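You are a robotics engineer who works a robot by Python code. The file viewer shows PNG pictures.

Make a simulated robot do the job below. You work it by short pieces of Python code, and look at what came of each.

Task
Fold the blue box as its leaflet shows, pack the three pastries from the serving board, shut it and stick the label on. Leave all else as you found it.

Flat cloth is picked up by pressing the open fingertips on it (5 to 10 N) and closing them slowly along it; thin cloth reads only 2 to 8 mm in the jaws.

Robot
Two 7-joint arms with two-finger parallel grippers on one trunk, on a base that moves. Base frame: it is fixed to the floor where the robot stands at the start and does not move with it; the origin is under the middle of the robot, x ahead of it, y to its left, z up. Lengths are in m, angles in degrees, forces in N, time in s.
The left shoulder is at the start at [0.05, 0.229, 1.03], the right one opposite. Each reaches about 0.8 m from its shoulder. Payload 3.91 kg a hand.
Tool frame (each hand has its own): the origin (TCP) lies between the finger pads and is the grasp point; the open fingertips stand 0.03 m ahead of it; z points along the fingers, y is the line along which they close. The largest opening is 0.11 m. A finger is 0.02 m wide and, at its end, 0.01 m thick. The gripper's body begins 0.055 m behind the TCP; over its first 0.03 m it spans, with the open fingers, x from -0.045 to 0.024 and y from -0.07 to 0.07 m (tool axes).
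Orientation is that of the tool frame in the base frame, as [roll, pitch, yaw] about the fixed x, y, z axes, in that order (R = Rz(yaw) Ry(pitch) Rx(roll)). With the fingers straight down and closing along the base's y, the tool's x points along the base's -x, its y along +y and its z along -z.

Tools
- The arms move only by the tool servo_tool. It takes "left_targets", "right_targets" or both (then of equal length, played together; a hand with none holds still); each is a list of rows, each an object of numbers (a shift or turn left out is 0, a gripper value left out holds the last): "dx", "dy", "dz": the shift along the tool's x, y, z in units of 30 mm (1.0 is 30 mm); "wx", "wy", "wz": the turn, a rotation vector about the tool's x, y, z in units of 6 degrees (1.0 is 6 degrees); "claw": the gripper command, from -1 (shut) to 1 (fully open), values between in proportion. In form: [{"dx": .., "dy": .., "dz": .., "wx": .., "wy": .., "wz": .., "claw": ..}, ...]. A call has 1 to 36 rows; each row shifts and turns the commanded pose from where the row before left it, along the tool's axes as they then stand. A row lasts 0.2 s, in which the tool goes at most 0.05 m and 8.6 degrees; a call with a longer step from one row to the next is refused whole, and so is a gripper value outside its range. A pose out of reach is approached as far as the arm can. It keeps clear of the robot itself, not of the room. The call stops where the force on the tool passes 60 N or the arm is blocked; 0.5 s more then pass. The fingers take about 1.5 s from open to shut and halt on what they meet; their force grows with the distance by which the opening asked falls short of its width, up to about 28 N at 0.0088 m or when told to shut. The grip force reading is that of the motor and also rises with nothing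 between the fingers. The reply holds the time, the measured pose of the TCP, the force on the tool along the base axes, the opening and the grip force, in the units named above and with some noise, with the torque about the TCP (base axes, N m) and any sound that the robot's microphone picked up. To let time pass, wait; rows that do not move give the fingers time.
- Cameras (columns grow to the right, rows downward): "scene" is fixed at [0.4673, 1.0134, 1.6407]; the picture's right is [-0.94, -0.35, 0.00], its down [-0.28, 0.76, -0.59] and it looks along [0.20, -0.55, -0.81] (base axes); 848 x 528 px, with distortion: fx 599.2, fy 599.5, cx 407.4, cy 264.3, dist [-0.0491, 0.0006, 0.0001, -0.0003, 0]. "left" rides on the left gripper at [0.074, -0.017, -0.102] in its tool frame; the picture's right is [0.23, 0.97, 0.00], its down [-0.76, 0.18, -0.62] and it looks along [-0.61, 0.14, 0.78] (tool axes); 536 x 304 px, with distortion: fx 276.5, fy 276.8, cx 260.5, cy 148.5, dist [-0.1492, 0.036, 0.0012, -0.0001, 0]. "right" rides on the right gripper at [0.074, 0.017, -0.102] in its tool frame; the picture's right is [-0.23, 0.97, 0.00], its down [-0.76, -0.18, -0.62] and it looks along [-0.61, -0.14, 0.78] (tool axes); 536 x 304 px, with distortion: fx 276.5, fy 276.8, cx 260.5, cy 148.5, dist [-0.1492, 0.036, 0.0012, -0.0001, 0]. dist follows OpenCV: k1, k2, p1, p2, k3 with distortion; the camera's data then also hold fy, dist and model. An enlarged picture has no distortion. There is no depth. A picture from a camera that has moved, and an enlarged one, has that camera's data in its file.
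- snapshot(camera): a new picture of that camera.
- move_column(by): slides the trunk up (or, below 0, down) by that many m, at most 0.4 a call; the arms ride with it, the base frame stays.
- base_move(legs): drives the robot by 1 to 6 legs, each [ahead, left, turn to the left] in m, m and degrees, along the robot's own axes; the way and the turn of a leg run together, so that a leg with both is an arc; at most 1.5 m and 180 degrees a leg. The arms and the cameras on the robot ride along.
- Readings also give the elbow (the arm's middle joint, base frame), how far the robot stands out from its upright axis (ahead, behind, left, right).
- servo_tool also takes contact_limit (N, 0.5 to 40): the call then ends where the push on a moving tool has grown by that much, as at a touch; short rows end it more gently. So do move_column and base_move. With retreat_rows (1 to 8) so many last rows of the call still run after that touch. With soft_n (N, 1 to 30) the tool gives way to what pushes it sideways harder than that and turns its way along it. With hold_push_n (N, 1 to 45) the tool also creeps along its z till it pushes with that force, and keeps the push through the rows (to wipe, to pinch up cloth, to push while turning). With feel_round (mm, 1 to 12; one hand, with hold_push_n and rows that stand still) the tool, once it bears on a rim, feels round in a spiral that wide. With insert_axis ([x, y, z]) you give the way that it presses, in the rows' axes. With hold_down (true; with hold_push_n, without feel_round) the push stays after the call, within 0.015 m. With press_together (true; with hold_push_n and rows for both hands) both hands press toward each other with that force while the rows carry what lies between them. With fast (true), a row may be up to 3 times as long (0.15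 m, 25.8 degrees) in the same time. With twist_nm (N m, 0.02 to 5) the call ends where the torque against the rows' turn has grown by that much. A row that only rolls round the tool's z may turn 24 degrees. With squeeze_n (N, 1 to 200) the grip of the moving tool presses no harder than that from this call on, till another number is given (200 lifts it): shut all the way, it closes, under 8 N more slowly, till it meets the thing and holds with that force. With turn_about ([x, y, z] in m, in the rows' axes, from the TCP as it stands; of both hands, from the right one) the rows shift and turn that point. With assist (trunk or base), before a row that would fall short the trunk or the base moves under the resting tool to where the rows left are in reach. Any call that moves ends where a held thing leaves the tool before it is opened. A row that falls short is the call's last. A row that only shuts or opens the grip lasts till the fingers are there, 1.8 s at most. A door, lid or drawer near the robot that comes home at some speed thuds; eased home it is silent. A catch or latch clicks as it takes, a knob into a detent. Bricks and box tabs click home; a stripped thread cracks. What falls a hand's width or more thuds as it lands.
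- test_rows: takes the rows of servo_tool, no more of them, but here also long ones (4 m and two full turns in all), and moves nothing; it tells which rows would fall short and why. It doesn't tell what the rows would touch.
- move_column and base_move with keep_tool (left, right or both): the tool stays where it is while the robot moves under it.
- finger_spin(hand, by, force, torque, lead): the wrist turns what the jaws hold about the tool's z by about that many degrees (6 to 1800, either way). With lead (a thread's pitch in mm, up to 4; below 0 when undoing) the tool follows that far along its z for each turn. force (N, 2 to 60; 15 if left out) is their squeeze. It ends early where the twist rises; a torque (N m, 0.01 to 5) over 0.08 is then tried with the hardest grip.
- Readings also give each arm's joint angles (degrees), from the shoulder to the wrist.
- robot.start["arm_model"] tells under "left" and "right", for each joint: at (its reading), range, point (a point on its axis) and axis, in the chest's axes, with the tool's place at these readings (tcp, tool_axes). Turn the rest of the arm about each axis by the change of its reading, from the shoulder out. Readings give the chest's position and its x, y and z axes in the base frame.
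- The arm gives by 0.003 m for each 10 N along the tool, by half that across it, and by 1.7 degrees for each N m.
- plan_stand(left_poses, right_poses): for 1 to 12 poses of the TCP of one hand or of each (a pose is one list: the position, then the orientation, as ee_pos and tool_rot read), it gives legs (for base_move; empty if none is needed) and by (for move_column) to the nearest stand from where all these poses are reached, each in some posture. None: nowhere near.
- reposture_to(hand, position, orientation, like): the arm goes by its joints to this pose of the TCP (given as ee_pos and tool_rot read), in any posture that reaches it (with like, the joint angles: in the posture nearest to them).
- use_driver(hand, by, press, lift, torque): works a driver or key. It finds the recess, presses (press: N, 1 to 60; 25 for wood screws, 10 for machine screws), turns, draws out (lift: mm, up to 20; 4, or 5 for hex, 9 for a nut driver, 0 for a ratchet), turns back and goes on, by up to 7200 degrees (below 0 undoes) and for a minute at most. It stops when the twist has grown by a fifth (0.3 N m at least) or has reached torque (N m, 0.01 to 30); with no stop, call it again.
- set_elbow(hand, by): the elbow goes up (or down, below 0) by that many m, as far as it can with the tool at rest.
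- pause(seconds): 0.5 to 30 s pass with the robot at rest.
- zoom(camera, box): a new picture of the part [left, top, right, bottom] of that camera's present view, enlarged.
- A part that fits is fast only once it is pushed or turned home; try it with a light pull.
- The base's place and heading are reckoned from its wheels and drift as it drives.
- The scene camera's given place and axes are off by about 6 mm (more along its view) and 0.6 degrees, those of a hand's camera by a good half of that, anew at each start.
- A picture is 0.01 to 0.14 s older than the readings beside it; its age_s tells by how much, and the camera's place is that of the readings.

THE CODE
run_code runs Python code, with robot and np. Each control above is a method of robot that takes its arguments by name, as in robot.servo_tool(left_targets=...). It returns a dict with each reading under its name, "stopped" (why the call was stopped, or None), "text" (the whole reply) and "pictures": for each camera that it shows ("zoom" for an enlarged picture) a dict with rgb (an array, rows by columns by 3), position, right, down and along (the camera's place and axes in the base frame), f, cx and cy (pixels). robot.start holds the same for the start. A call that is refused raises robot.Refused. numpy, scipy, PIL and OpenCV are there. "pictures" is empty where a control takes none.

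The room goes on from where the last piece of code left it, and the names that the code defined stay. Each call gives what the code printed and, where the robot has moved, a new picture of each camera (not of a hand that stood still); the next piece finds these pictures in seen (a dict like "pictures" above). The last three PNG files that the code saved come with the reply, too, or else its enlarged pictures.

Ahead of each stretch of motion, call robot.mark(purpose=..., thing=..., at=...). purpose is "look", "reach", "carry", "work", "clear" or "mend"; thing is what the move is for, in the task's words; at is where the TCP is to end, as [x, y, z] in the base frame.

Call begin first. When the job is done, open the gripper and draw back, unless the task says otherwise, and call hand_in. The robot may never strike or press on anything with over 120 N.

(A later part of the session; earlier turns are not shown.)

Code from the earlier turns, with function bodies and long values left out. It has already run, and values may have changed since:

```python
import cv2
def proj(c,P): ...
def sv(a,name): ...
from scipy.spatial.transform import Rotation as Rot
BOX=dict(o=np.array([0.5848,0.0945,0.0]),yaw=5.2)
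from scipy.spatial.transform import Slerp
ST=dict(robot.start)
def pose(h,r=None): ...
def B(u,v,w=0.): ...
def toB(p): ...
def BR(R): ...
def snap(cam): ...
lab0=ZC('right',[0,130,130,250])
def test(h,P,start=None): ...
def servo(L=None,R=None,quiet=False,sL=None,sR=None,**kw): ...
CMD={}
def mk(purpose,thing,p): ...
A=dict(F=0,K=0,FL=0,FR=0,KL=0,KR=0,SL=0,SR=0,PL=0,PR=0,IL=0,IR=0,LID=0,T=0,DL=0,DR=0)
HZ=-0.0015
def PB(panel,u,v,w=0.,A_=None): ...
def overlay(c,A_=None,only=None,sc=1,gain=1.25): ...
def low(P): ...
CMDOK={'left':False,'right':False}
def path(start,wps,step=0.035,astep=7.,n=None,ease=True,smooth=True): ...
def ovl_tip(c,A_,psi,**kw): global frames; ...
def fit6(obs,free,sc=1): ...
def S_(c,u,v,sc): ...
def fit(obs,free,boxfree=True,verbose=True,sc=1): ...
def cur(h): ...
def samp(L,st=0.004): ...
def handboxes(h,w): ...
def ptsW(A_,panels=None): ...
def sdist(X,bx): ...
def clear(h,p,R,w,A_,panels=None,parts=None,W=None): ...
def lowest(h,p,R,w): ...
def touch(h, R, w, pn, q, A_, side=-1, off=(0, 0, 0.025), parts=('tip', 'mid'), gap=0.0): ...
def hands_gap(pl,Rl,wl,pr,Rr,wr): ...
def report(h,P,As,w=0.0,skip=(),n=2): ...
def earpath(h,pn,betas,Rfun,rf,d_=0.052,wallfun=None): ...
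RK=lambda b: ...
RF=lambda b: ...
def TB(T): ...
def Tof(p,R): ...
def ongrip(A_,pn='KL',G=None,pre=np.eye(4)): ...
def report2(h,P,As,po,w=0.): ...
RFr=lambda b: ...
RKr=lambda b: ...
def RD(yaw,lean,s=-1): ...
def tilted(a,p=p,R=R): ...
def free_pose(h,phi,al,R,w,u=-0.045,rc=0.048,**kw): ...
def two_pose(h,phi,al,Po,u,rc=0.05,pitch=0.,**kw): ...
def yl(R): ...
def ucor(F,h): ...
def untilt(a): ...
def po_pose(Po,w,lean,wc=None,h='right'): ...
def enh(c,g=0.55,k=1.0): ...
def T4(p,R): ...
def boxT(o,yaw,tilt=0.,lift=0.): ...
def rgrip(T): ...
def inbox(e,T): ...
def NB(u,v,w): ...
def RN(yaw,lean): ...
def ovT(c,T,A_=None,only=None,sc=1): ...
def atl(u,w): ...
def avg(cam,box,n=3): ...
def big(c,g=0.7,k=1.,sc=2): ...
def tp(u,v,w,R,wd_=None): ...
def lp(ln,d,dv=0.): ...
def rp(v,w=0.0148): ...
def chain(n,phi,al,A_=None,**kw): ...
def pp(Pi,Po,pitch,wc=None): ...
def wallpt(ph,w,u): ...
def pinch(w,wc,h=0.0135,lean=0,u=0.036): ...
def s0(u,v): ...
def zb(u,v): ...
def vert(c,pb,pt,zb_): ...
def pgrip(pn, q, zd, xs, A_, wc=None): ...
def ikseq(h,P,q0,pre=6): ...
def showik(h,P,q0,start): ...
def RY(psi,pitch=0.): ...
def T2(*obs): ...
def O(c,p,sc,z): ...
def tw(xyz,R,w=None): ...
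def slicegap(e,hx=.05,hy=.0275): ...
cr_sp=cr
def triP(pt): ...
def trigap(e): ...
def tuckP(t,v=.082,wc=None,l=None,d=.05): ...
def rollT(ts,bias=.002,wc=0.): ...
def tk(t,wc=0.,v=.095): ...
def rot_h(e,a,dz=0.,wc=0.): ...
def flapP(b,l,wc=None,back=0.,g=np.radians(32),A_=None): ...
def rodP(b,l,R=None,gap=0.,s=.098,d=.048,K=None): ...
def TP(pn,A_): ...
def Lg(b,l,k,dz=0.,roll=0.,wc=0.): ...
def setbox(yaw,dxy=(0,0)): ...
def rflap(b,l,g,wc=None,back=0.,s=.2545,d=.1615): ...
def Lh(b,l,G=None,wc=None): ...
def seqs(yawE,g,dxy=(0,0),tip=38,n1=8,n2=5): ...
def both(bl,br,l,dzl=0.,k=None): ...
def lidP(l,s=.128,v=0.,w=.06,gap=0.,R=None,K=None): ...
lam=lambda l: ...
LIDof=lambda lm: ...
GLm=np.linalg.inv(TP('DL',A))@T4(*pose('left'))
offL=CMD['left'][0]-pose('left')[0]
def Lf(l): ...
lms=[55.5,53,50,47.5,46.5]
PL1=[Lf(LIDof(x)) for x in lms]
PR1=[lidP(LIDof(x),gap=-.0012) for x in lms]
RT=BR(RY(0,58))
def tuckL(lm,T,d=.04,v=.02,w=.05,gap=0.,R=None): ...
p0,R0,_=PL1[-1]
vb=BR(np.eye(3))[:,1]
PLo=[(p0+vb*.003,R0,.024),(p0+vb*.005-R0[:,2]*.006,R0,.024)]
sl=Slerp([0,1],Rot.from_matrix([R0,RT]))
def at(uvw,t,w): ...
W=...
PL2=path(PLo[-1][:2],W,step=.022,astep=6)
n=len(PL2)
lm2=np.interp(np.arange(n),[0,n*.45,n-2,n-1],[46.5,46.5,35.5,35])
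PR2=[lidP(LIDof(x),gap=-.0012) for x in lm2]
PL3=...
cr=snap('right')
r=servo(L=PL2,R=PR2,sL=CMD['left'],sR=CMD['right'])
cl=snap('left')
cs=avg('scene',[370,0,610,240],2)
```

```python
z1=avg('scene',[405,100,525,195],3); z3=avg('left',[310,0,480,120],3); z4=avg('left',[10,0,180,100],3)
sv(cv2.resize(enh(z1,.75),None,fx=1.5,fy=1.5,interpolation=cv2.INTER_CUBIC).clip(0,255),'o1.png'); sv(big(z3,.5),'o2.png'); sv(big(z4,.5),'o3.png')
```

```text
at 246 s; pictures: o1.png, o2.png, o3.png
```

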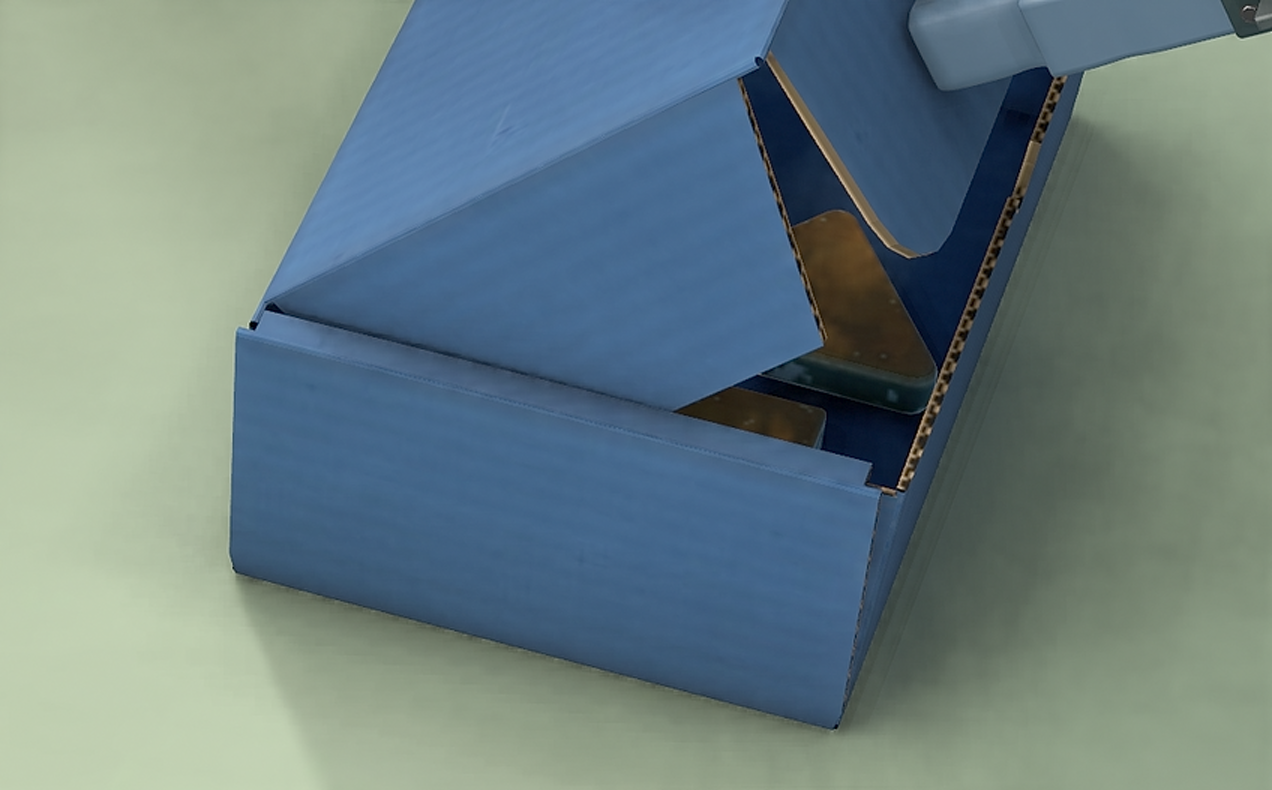

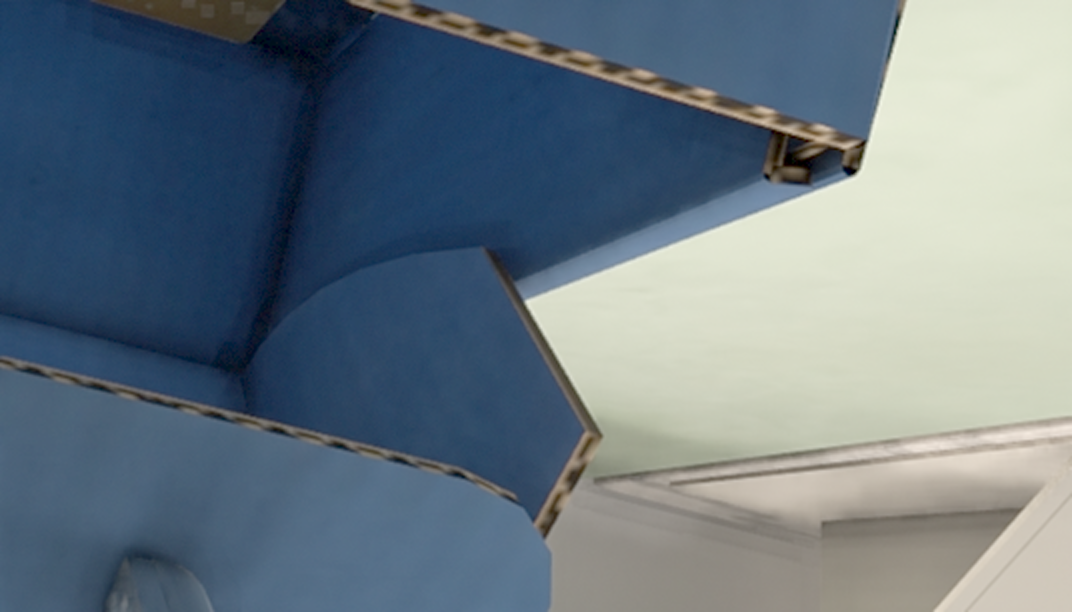

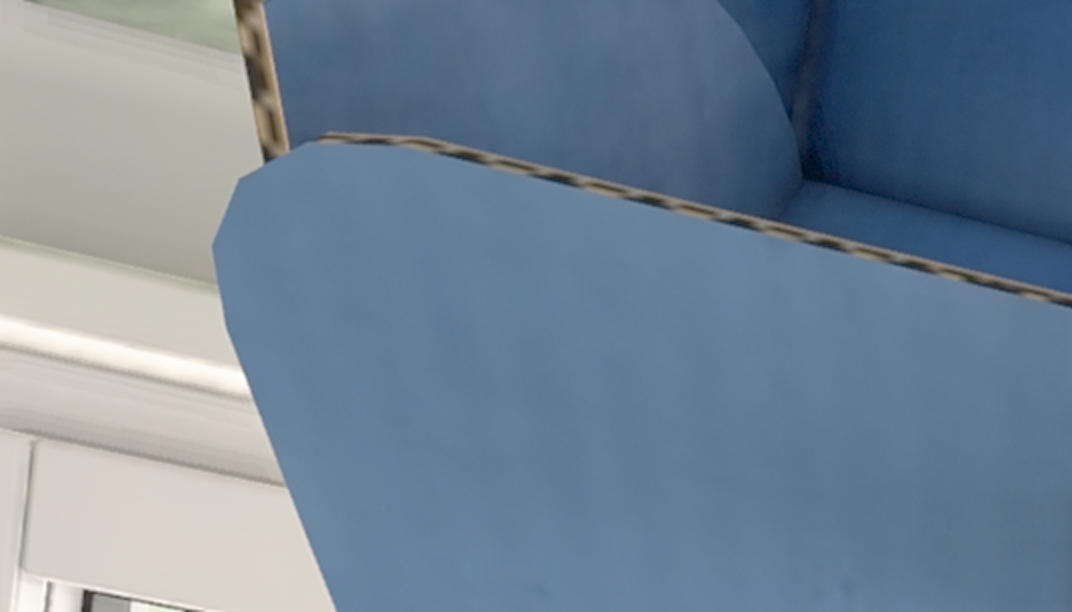

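```python
def ob(c,px,sc,pn,q): return (c,((px[0]+.5)/sc-.5,(px[1]+.5)/sc-.5),pn,q)
BOX['o']=BOX['o']+[-.026,0,0]; A.update(LID=LIDof(42),T=92)
obs=[ob(z1,(235,571),1.5,'base',(.078,.122,0)),ob(z1,(836,728),1.5,'base',(-.078,.122,0)),ob(z1,(764,62),1.5,'LID',(.3045,.1095,HZ)),ob(z1,(271,304),1.5,'LID',(.1545,.1095,HZ)),
 ob(z1,(825,345),1.5,'DL',(.273,.1775,HZ)),ob(z1,(890,247),1.5,'T',(.353,.105,HZ)),ob(z1,(937,250),1.5,'T',(.376,.082,HZ)),ob(cs,(696,140),1.5,'LID',(.3045,-.1095,HZ)),
 ob(z1,(903,491),1.5,'F',(-.154,.118,HZ)),ob(z3,(862,145),2,'F',(-.154,.118,HZ)),ob(z3,(597,436),2,'DL',(.273,.1775,HZ)),ob(z3,(485,248),2,'DL',(.22,.1775,HZ)),ob(z3,(243,372),2,'LID',(.1545,.1095,HZ)),ob(z4,(803,181),2,'LID',(.1545,-.1095,HZ)),
 ob(z4,(420,142),2,'T',(.376,-.082,HZ)),ob(z3,(455,469),2,'T',(.376,.082,HZ)),ob(cl,(106,241),2,'LID',(.3045,-.1095,HZ))]
fit(obs,['K','LID','T','F','DL']); print('lambda',lam(A['LID']))
sv(overlay(cl,only=['base','F','LID','T'],sc=2,gain=1.6),'o1.png'); sv(overlay(z1,only=['base','F','K','LID','T','DL'],sc=1.5),'o2.png')
print(clear('left',*pose('left'),.05,A)[:2],clear('right',*pose('right'),.06,A)[:2])
for h in('left','right'):
    p,R=pose(h); X=np.r_[p+R[:,2]*.03,1]
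    print(h,toB(X[:3]).round(4),(np.linalg.inv(TP('T' if h=='left' else 'LID',A))@X).round(4))
print(PB('T',.376,0,HZ),PB('F',-.154,0,HZ),PB('LID',.1545,0,HZ))
```

```text
box [0.6593 0.0491 0.    ] -0.01 {'K': 91.4, 'LID': 45.6, 'T': 96.2, 'F': 86.5, 'DL': 88.5} res mm [-0.5 -1.7  1.5 -1.3 -0.3 -0.1 -0.5 -0.6  0.2 -0.9 -3.3 -6.4  3.1 -4.3  0.7 -1.  -0.3 -0.6  0.3 -0.1  0.  -0.8  1.  -0.3 -0.2  1.3  0.8 -0.1  0.7 -0.7  1.1
  0.1  0.   0.6]
lambda 42.950665092360076
[(np.float64(0.0008), 'T', 'tip+'), (np.float64(0.0012), 'T', 'tip-')] [(np.float64(-0.0004), 'LID', 'tip-'), (np.float64(-0.0001), 'LID', 'tip+')]
left [-0.0617  0.0238  0.1471] [ 0.3456  0.0238 -0.0044  1.    ]
right [0.0048 0.0052 0.1507] [ 0.2568  0.0052 -0.0083  1.    ]
[-0.0775  0.      0.1209] [-0.0817  0.      0.0754] [0.0751 0.     0.076 ]
at 246 s; pictures: o1.png, o2.png
```

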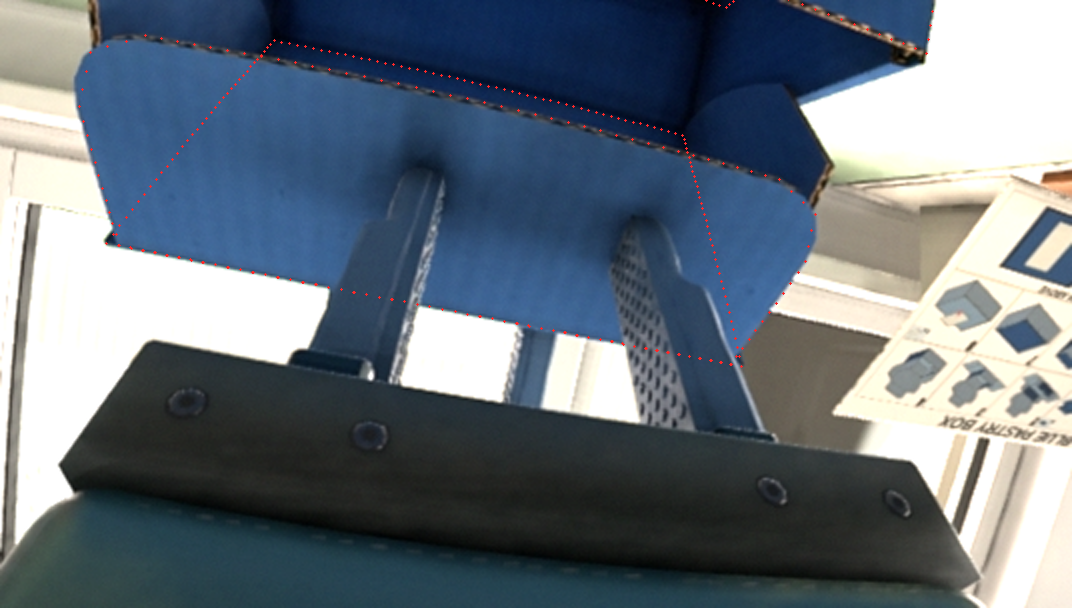

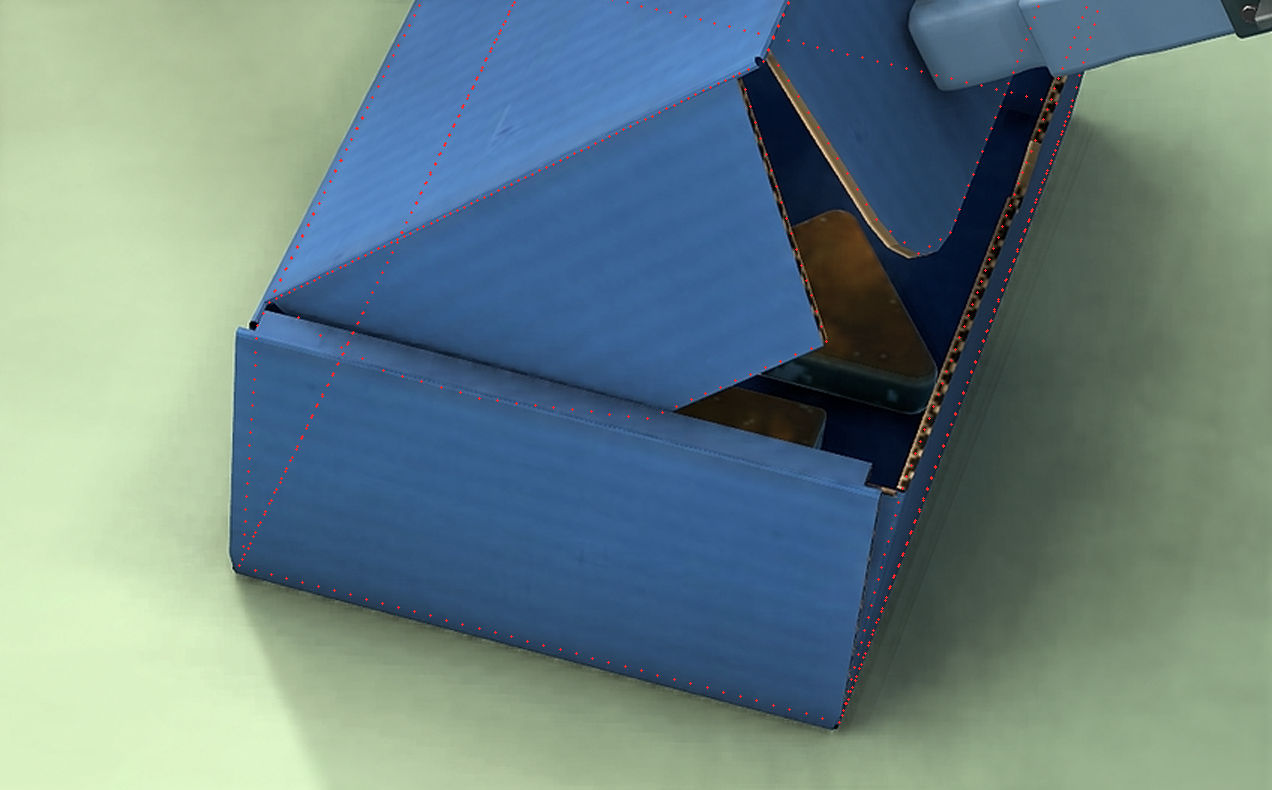

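```python
RT=BR(RY(0,58)); l_now=A['LID']; lm0=lam(l_now)
def closing(steps,T0,d0=.041):
    lm0=lam(A['LID'])
    p,R=pose('right'); X=np.linalg.inv(TP('LID',A))@np.r_[p+R@[-.008,0,.028],1]; s,v=X[0]-.1545,X[1]
    oR=CMD['right'][0]-lidP(A['LID'],s=s,v=v)[0]
    p,R=pose('left'); X=np.linalg.inv(TP('T',A))@np.r_[p+R@[0,0,.028],1]; d0,vl=X[0]-.3045,X[1]
    oL=CMD['left'][0]-tuckL(lm0,T0,d=d0,v=vl)[0]; print('s',s,'d0',d0,oR.round(4),oL.round(4))
    PL=[(tuckL(x,T,d=d,v=vl)[0]+oL,CMD['left'][1],.05) for x,T,d in steps]; PR=[(lidP(LIDof(x),s=s,v=v)[0]+oR,CMD['right'][1],.06) for x,T,d in steps]
    return PL,PR
PL,PR=closing([(42,97.5,.0415),(39.5,100,.043),(37,102.5,.044),(34.5,104.5,.045),(32.2,106,.046),(31,106.5,.046)],A['T'])
for e,f in zip(PL,PR): print(toB(e[0]+e[1][:,2]*.03).round(3),toB(f[0]+f[1][:,2]*.03).round(3),hands_gap(*e,*f)[0])
mk('work','front tuck flap and lid of the blue box',PL[-1][0])
r=servo(L=PL,R=PR,sL=CMD['left'],sR=CMD['right'])
A.update(LID=LIDof(31),T=106.5)
cl=snap('left'); z1=avg('scene',[405,100,525,195],3)
sv(overlay(cl,only=['base','F','LID','T'],sc=2,gain=1.6),'o1.png'); sv(overlay(z1,only=['base','F','K','LID','T','DL'],sc=1.5),'o2.png')
```

```text
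s 0.10951682131820126 d0 0.041223822738680305 [-0.0015 -0.0014 -0.0015] [ 0.0005  0.0002 -0.0012]
[-0.061  0.024  0.142] [0.002 0.004 0.148] 0.049
[-0.063  0.024  0.134] [-0.001  0.004  0.145] 0.048
[-0.065  0.024  0.126] [-0.004  0.004  0.141] 0.047
[-0.067  0.024  0.118] [-0.007  0.004  0.137] 0.047
[-0.068  0.024  0.111] [-0.009  0.004  0.134] 0.046
[-0.068  0.024  0.108] [-0.011  0.004  0.132] 0.046
t=247.6 stopped=None
 l tcp [0.5643 0.072  0.8859] tipB [-0.0695  0.0228  0.107 ] rot [-179.4, 58.1, -179.5] F [-1.9, -0.8, 1.7] T [0.02, -0.11, 0.02] w 0.0500 g 0.0 q [  38   13  -77  120  -17 -102   74]
 r tcp [0.6501 0.0544 0.9261] tipB [-0.009   0.0051  0.1331] rot [179.7, -0.3, -0.4] F [0.8, -0.4, -0.3] T [0.03, -0.04, -0.02] w 0.0603 g 0.2 q [ 105   12 -115   82  -71   71   64]
 left joints allow a turn about the tool's z of: [300.0, -90.0] | right joints allow a turn about the tool's z of: [120.0, -230.0] | stops so far: 1, the hardest at 73 N
  miss left [-1.3 -1.2 -0.9] mm 0.4 deg
  miss right [1.5 1.5 1.5] mm 0.5 deg
at 248 s; pictures: scene, right, left, o1.png, o2.png
```

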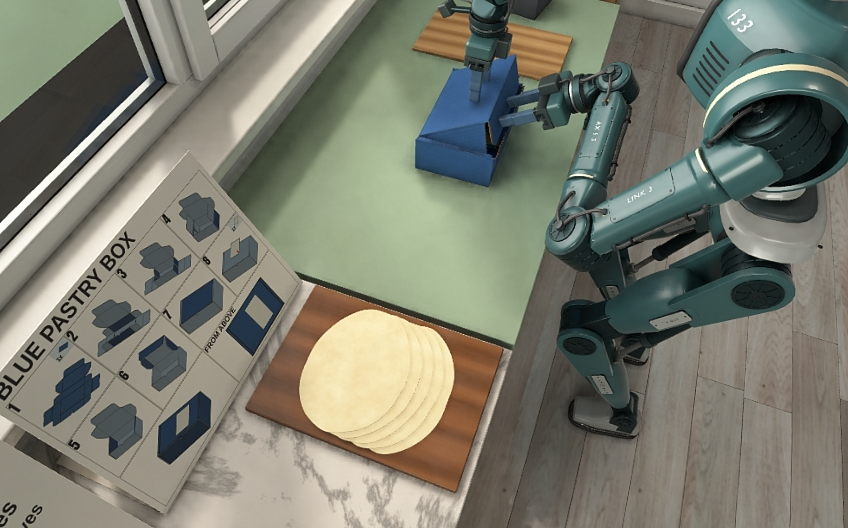

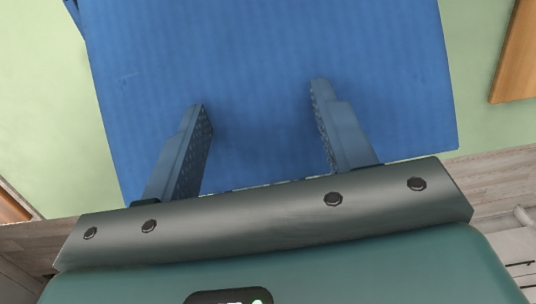

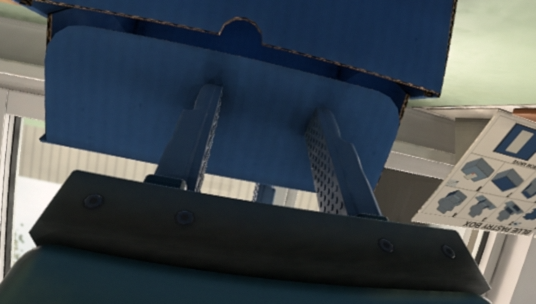

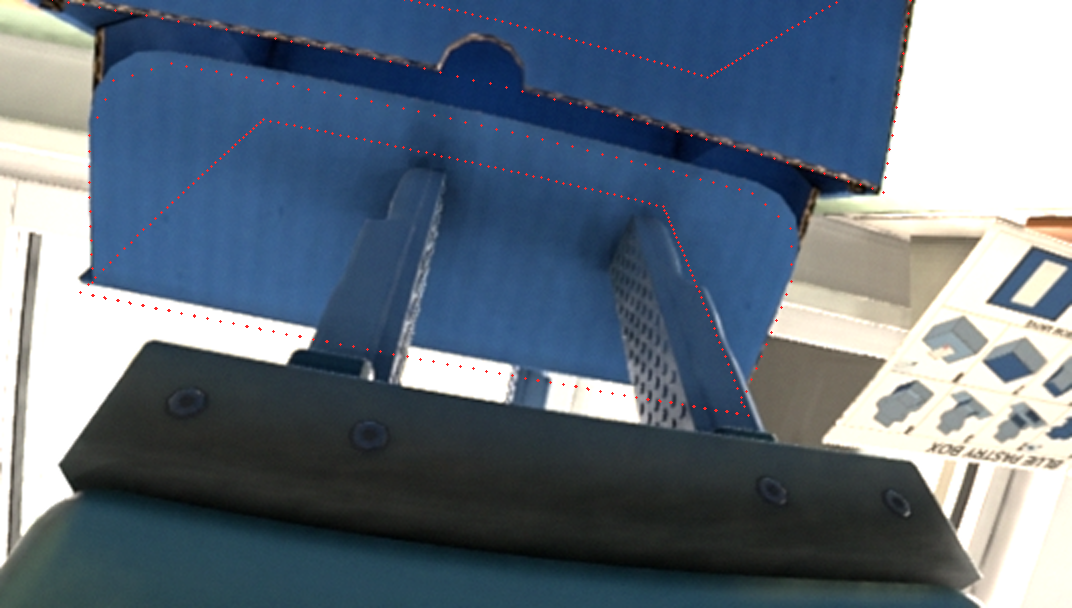

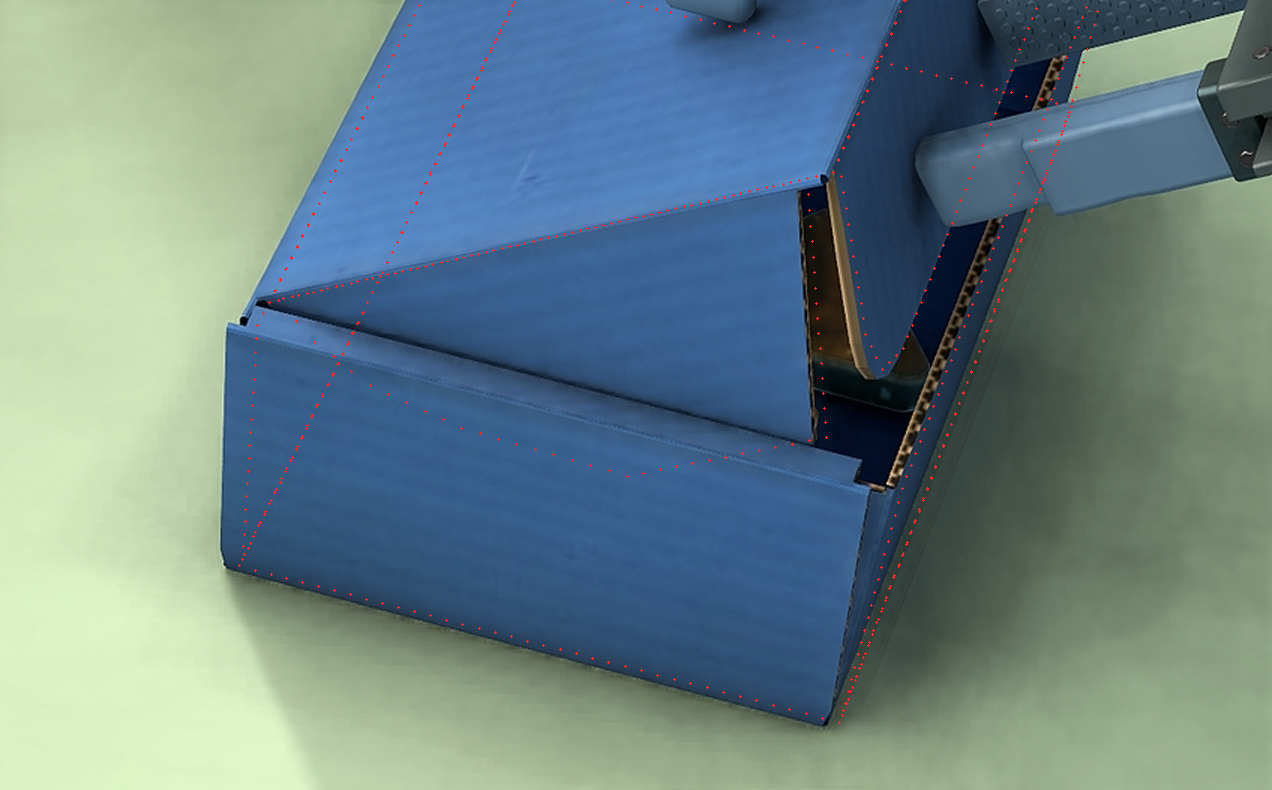

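```python
z3=avg('left',[310,30,480,140],2); z4=avg('left',[10,0,180,100],2)
obs=[ob(z1,(225,568),1.5,'base',(.078,.122,0)),ob(z1,(826,725),1.5,'base',(-.078,.122,0)),ob(z1,(826,181),1.5,'LID',(.3045,.1095,HZ)),ob(z1,(262,301),1.5,'LID',(.1545,.1095,HZ)),
 ob(z1,(893,488),1.5,'F',(-.154,.118,HZ)),ob(cl,(881,190),2,'F',(-.154,.118,HZ)),ob(cl,(80,279),2,'LID',(.3045,-.1095,HZ)),ob(cl,(165,52),2,'T',(.376,-.082,HZ)),ob(cl,(752,183),2,'T',(.376,.082,HZ)),ob(cl,(440,68),2,'F',(-.154,-.0125,HZ)),ob(cl,(524,88),2,'F',(-.154,.0125,HZ))]
fit(obs,['K','LID','T','F']); print('lambda',lam(A['LID']))
print(PB('T',.376,0,HZ),PB('F',-.154,0,HZ),PB('LID',.1545,0,HZ))
print(clear('left',*pose('left'),.05,A)[:3],clear('right',*pose('right'),.06,A)[:2])
sv(overlay(cl,only=['F','LID','T'],sc=2,gain=1.6),'o1.png'); sv(overlay(z1,only=['base','F','K','LID','T'],sc=1.5),'o2.png')
```

```text
box [0.6622 0.0486 0.    ] -0.04 {'K': 91.8, 'LID': 58.6, 'T': 103.0, 'F': 84.8} res mm [-0.7 -2.1  1.1 -1.6  0.7  0.1 -0.6 -0.8  1.4 -0.3 -0.4  0.3  0.1  0.9  0.7 -0.1  1.2  0.1 -2.6  0.5  1.2  1.2]
lambda 29.585550972326068
[-0.0763  0.      0.0815] [-0.084   0.      0.0752] [0.0746 0.     0.076 ]
[(np.float64(-0.0002), 'T', 'tip-'), (np.float64(-0.0001), 'T', 'tip+'), (np.float64(0.0207), 'T', 'mid+')] [(np.float64(0.0008), 'LID', 'tip-'), (np.float64(0.0009), 'LID', 'tip+')]
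at 248 s; pictures: o1.png, o2.png
```

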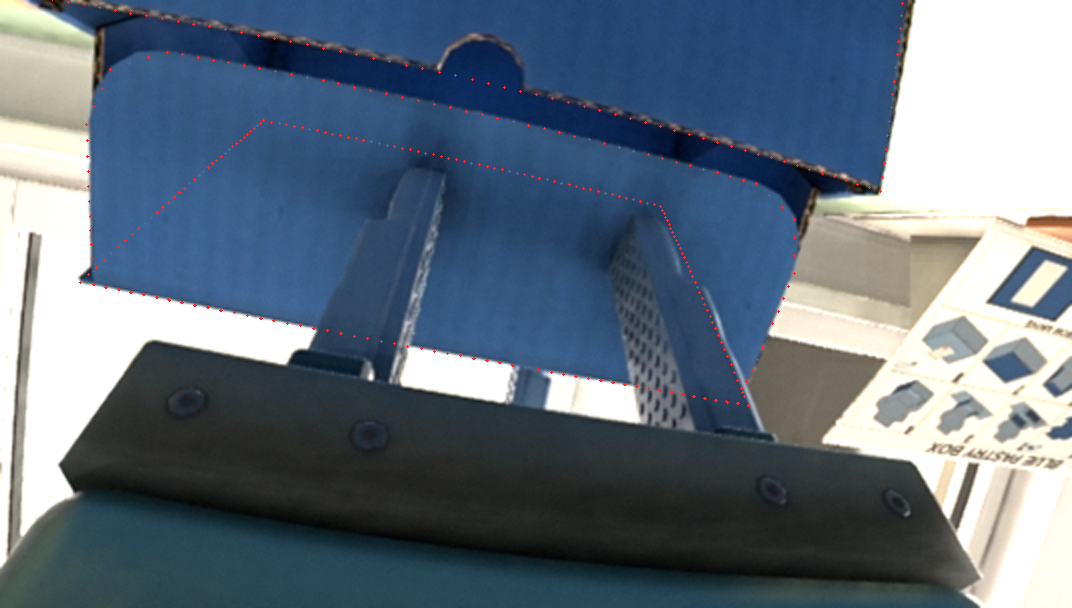

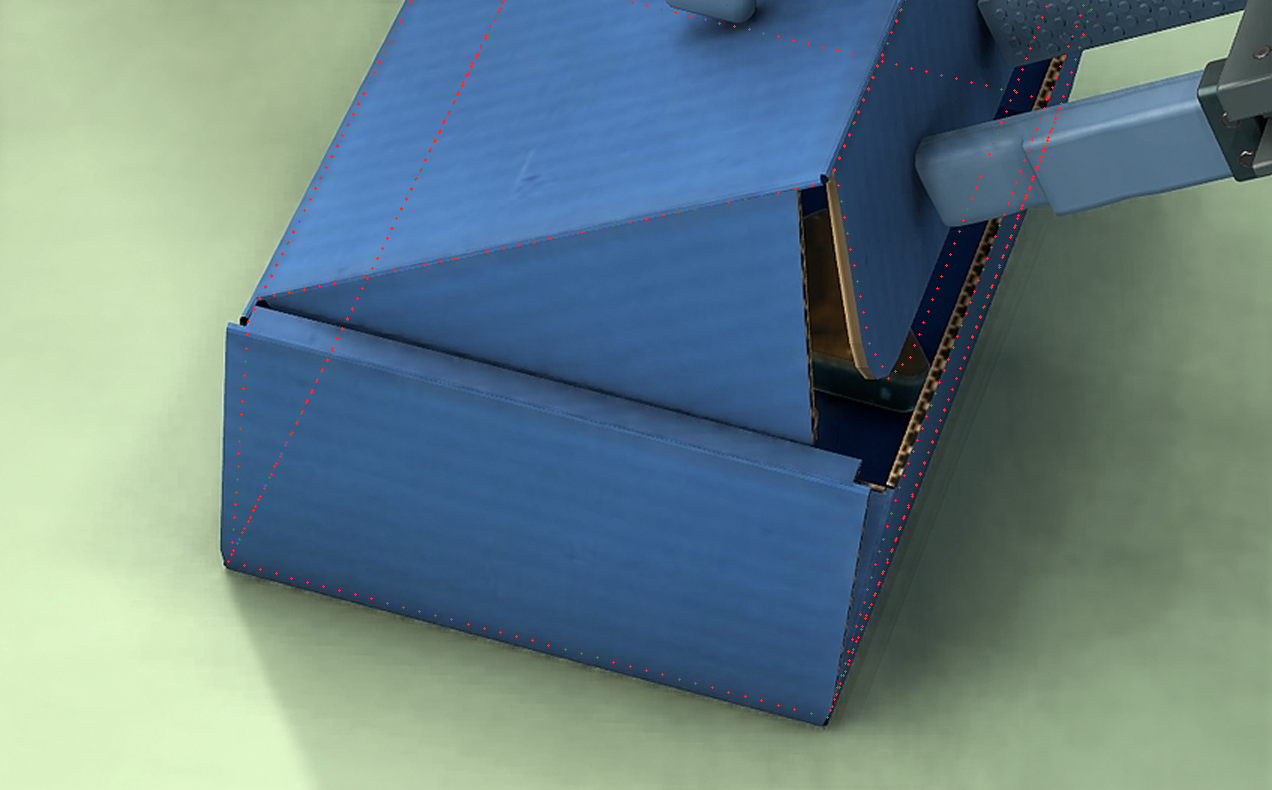

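```python
PL,PR=closing([(28,103.5,.044),(26,103.5,.044),(24,103.3,.044)],A['T'])
_,PR2=closing([(x,103,.04) for x in(21.5,19,16.5,14,11.5,9)],A['T'])
zL=CMD['left'][1][:,2]
PL2=[(PL[-1][0]-zL*.005*(i+1),CMD['left'][1],.05) for i in range(6)]
print([(float(a),b,c) for a,b,c in clear('left',*PL[-1],A,panels=['F'])[:2]])
for e,f in zip(PL+PL2,PR+PR2): print(toB(e[0]+e[1][:,2]*.03).round(3),toB(f[0]+f[1][:,2]*.03).round(3))
mk('work','front tuck flap and lid of the blue box',PR2[-1][0])
r=servo(L=PL+PL2,R=PR+PR2,sL=CMD['left'],sR=CMD['right'],contact_limit=12)
A.update(LID=LIDof(9),T=95)
cl=snap('left'); z1=avg('scene',[405,80,545,195],3)
sv(overlay(cl,only=['F','LID'],sc=2,gain=1.6),'o1.png'); sv(overlay(z1,only=['base','F','K','LID'],sc=1.5),'o2.png')
```

```text
s 0.11141327946054283 d0 0.04540248839868677 [-0.0013 -0.0014 -0.0008] [0.0015 0.0013 0.0007]
s 0.11141327946054283 d0 0.04540248839868677 [-0.0013 -0.0014 -0.0008] [0.0015 0.0013 0.0007]
[(0.0108, 'F', 'tip+'), (0.0108, 'F', 'tip-')]
[-0.072  0.024  0.105] [-0.015  0.004  0.129]
[-0.073  0.024  0.1  ] [-0.017  0.004  0.126]
[-0.074  0.024  0.095] [-0.019  0.004  0.122]
[-0.078  0.024  0.097] [-0.021  0.004  0.118]
[-0.083  0.024  0.1  ] [-0.023  0.004  0.113]
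[-0.087  0.024  0.103] [-0.024  0.004  0.108]
[-0.091  0.024  0.105] [-0.026  0.004  0.104]
[-0.095  0.024  0.108] [-0.027  0.004  0.099]
[-0.099  0.025  0.111] [-0.028  0.004  0.094]
t=250.0 stopped=None
 l tcp [0.538  0.0716 0.8893] tipB [-0.0988  0.0227  0.1104] rot [-179.2, 57.9, -179.4] F [0.4, 0.2, -0.4] T [0.0, -0.01, 0.01] w 0.0500 g 0.0 q [  37   12  -80  124  -19 -106   74]
 r tcp [0.6353 0.0546 0.8879] tipB [-0.0268  0.0058  0.0949] rot [179.8, -0.3, -0.3] F [1.2, 0.5, 2.2] T [0.05, 0.0, -0.06] w 0.0602 g 0.0 q [ 102   12 -117   85  -75   67   68]
 left joints allow a turn about the tool's z of: [300.0, -90.0] | right joints allow a turn about the tool's z of: [120.0, -240.0] | stops so far: 1, the hardest at 73 N
  miss left [ 0.7 -1.7 -0.2] mm 0.4 deg
  miss right [1.2 1.6 0.8] mm 0.4 deg
at 250 s; pictures: scene, right, left, o1.png, o2.png
```

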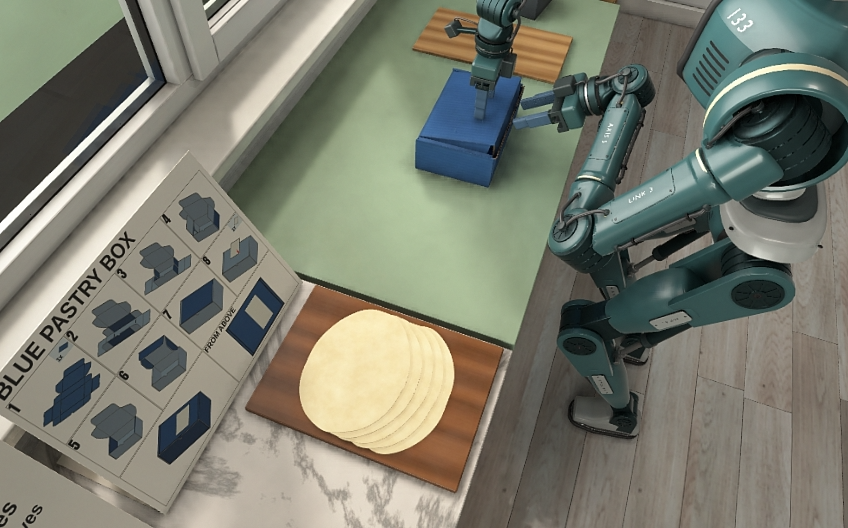

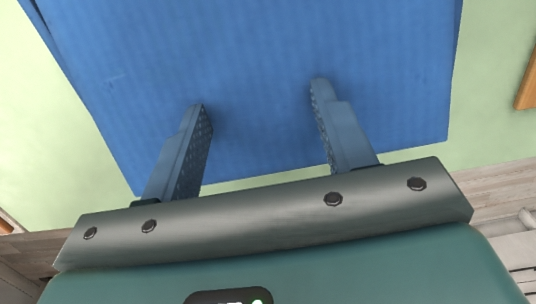

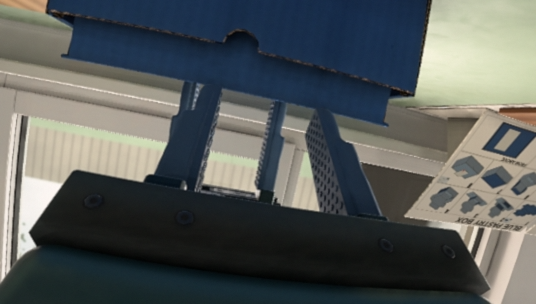

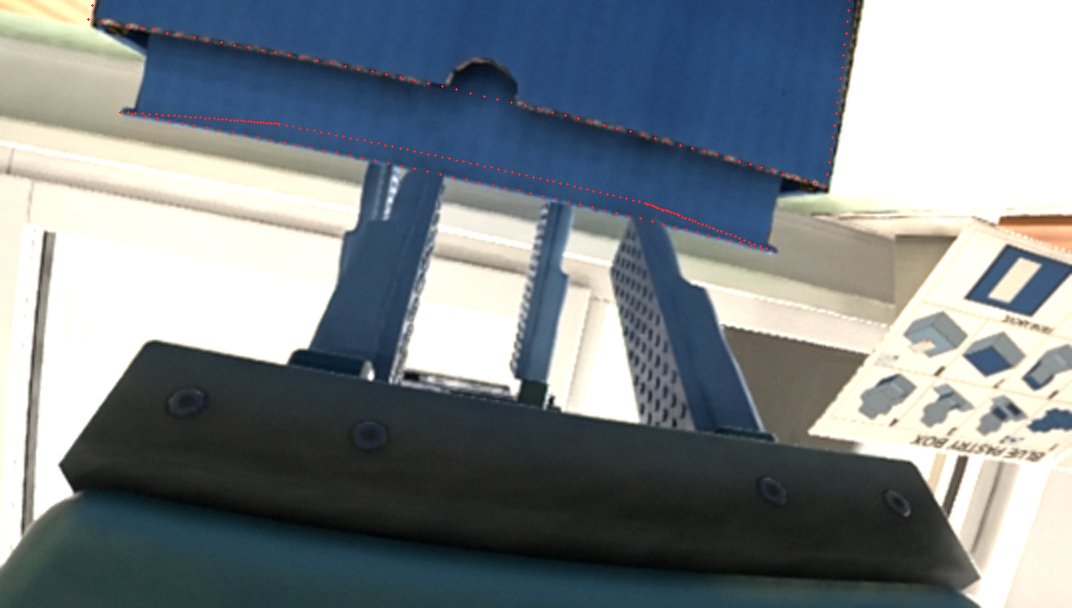

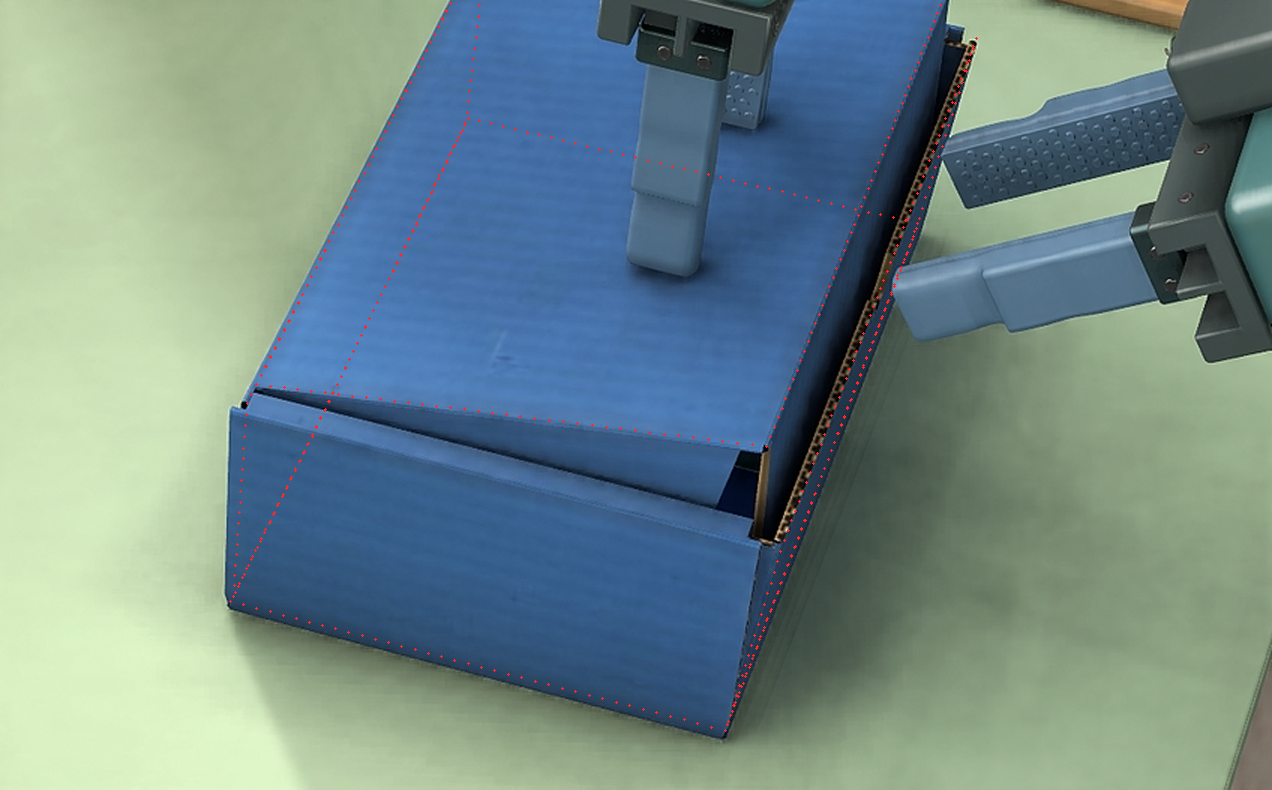

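```python
p,R=CMD['right']
PR=[(p+[-.0012*min(1,dz/.016),0,-dz],R,.06) for dz in(.004,.008,.012,.0145,.0165,.0185,.020,.0215,.023,.0245,.026)]
mk('work','lid of the blue box',PR[5][0])
r=servo(R=PR,sR=CMD['right'],contact_limit=7)
print(r['text'][-420:])
A.update(LID=LIDof(0),T=90)
cl=snap('left'); z1=avg('scene',[405,60,555,195],3)
sv(overlay(cl,only=['F','LID'],sc=2,gain=1.6),'o1.png'); sv(big(z1,.8,sc=1.5),'o2.png')
```

```text
t=252.6 stopped=stopped in row 10 (right hand): the force on the tool changed by as much as was asked; the commanded pose now lies on the row's line, as far along as the tool got
 l tcp [0.5381 0.0718 0.889 ] tipB [-0.0987  0.0229  0.1101] rot [-179.2, 57.9, -179.4] F [-0.3, 0.3, 0.3] T [-0.05, 0.03, 0.03] w 0.0500 g 0.1 q [  37   12  -80  124  -19 -106   74]
 r tcp [0.6338 0.0552 0.8675] tipB [-0.0282  0.0066  0.0745] rot [-179.9, -0.5, -0.2] F [-0.4, 0.1, 0.4] T [0.0, 0.01, -0.03] w 0.0600 g 0.2 q [ 100   11 -118   85  -77   65   68]
 right joints allow a turn about the tool's z of: [120.0, -240.0] | stops so far: 1, the hardest at 73 N | stopped in row 10 (right hand): the force on the tool changed by as much as was asked; the commanded pose now lies on the row's line, as far along as the tool got
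  miss right [0.9 2.2 6.4] mm 0.5 deg
: [-0.352, 0.151]
robot x, y, heading: [0.1586, 0.0813, -0.0]
stands out: [0.577, 0.295, 0.34, 0.341]
chest position: [0.1563, 0.0803, 1.1319]
chest axes: [[1.0, -0.0009, 0.0001], [0.0009, 1.0, 0.0], [-0.0001, 0.0, 1.0]]
stops so far: 1, the hardest at 73 N
stopped in row 10 (right hand): the force on the tool changed by as much as was asked; the commanded pose now lies on the row's line, as far along as the tool got
at 253 s; pictures: scene, right, o1.png, o2.png
```

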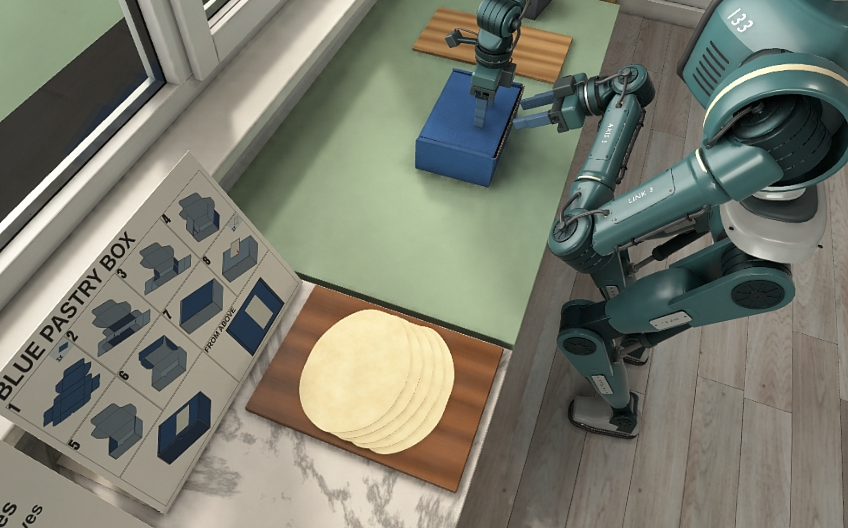

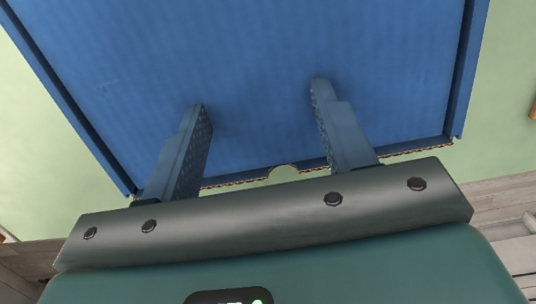

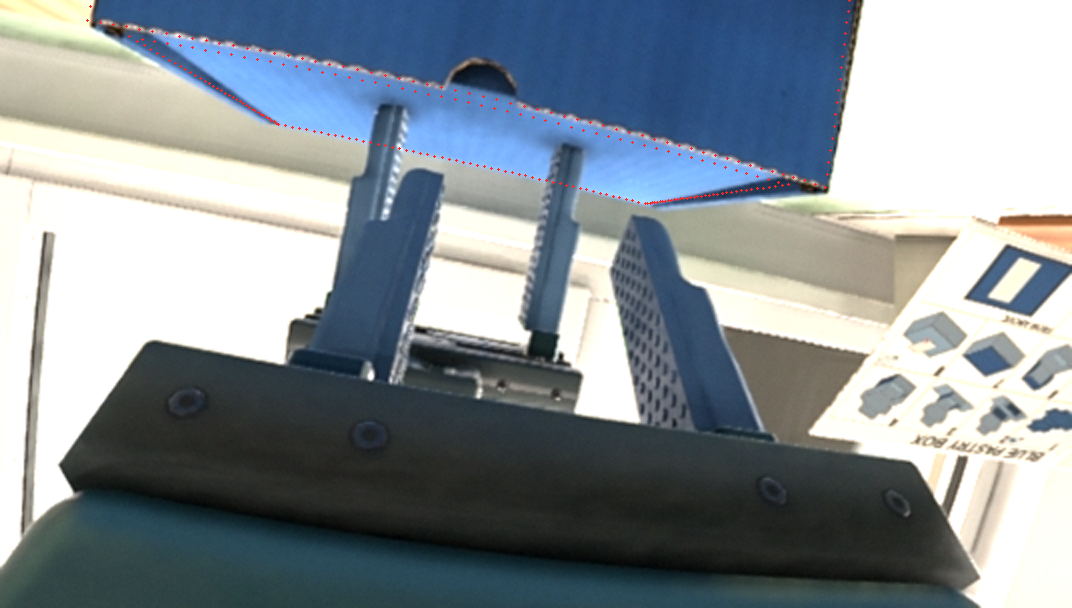

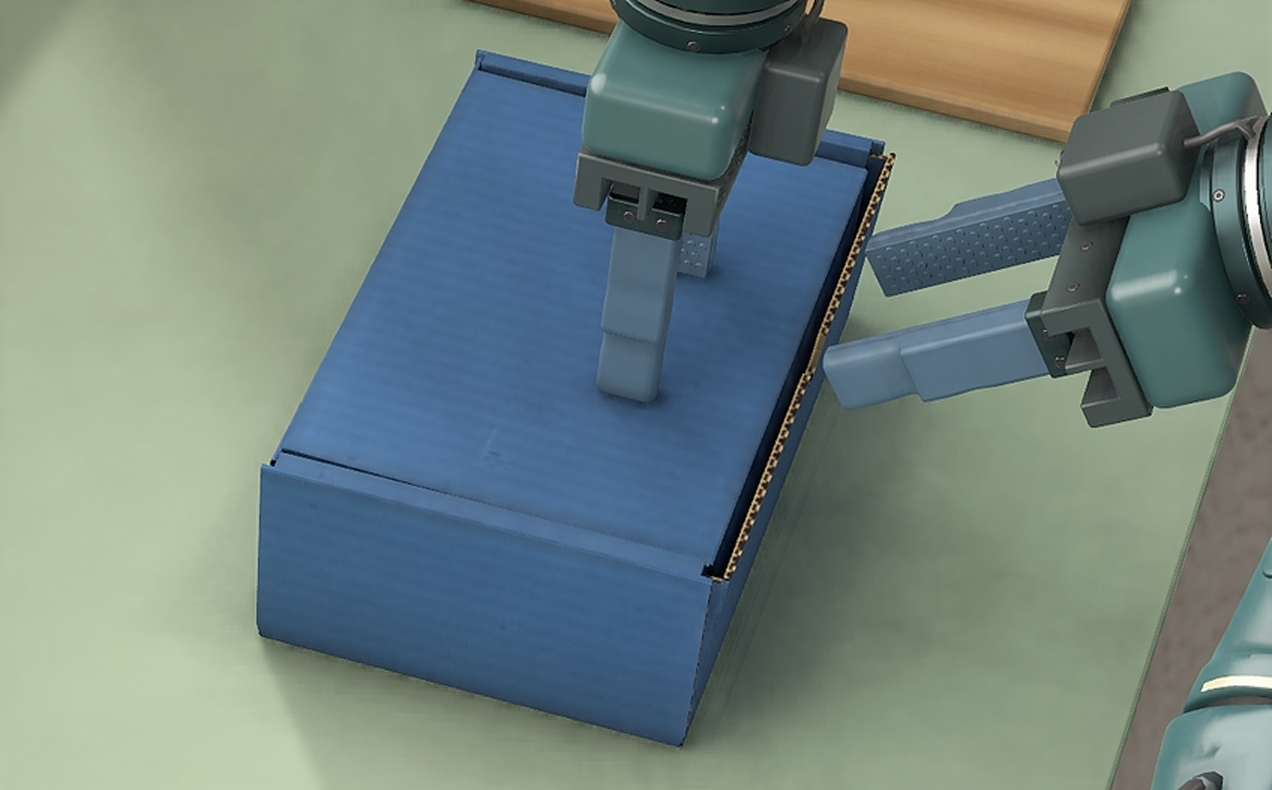

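```python
CMDOK['right']=False
pics={k:v for k,v in globals().items() if isinstance(v,dict) and 'rgb' in v and 'position' in v}
tgt=np.array([.62,-.5,.87])
for k,c in pics.items():
    try:
        if (tgt-c['position'])@c['along']>0:
            q=proj(c,tgt)[0]; H,Wd=np.asarray(c['rgb']).shape[:2]
            if -80<q[0]<Wd+80 and -80<q[1]<H+80: print(k,q.round(),(Wd,H),np.round(c['position'],2),round(c['f']))
    except Exception as e: pass
sv(big(lab0,.8,sc=2 if lab0['rgb'].shape[1]<600 else 1.4),'o1.png'); sv(big(cr_sp,.8),'o2.png')
z=avg('scene',[195,215,305,365],3); sv(big(z,.7,sc=1.5),'o3.png')
```

```text
cS [557. -26.] (848, 528) [0.47 1.01 1.64] 599
c2 [508. -50.] (848, 527) [0.47 1.01 1.64] 1037
cc [548. -29.] (848, 528) [0.47 1.01 1.64] 599
c2R [-52. 203.] (536, 304) [ 0.47 -0.03  1.07] 276
cs [551. -63.] (848, 527) [0.47 1.01 1.64] 1293
cs2 [662. -38.] (848, 527) [0.12 1.04 1.49] 1295
cb [629. -74.] (848, 527) [0.47 1.01 1.64] 2503
c0s [548. -29.] (848, 528) [0.47 1.01 1.64] 599
at 253 s; pictures: o1.png, o2.png, o3.png
```

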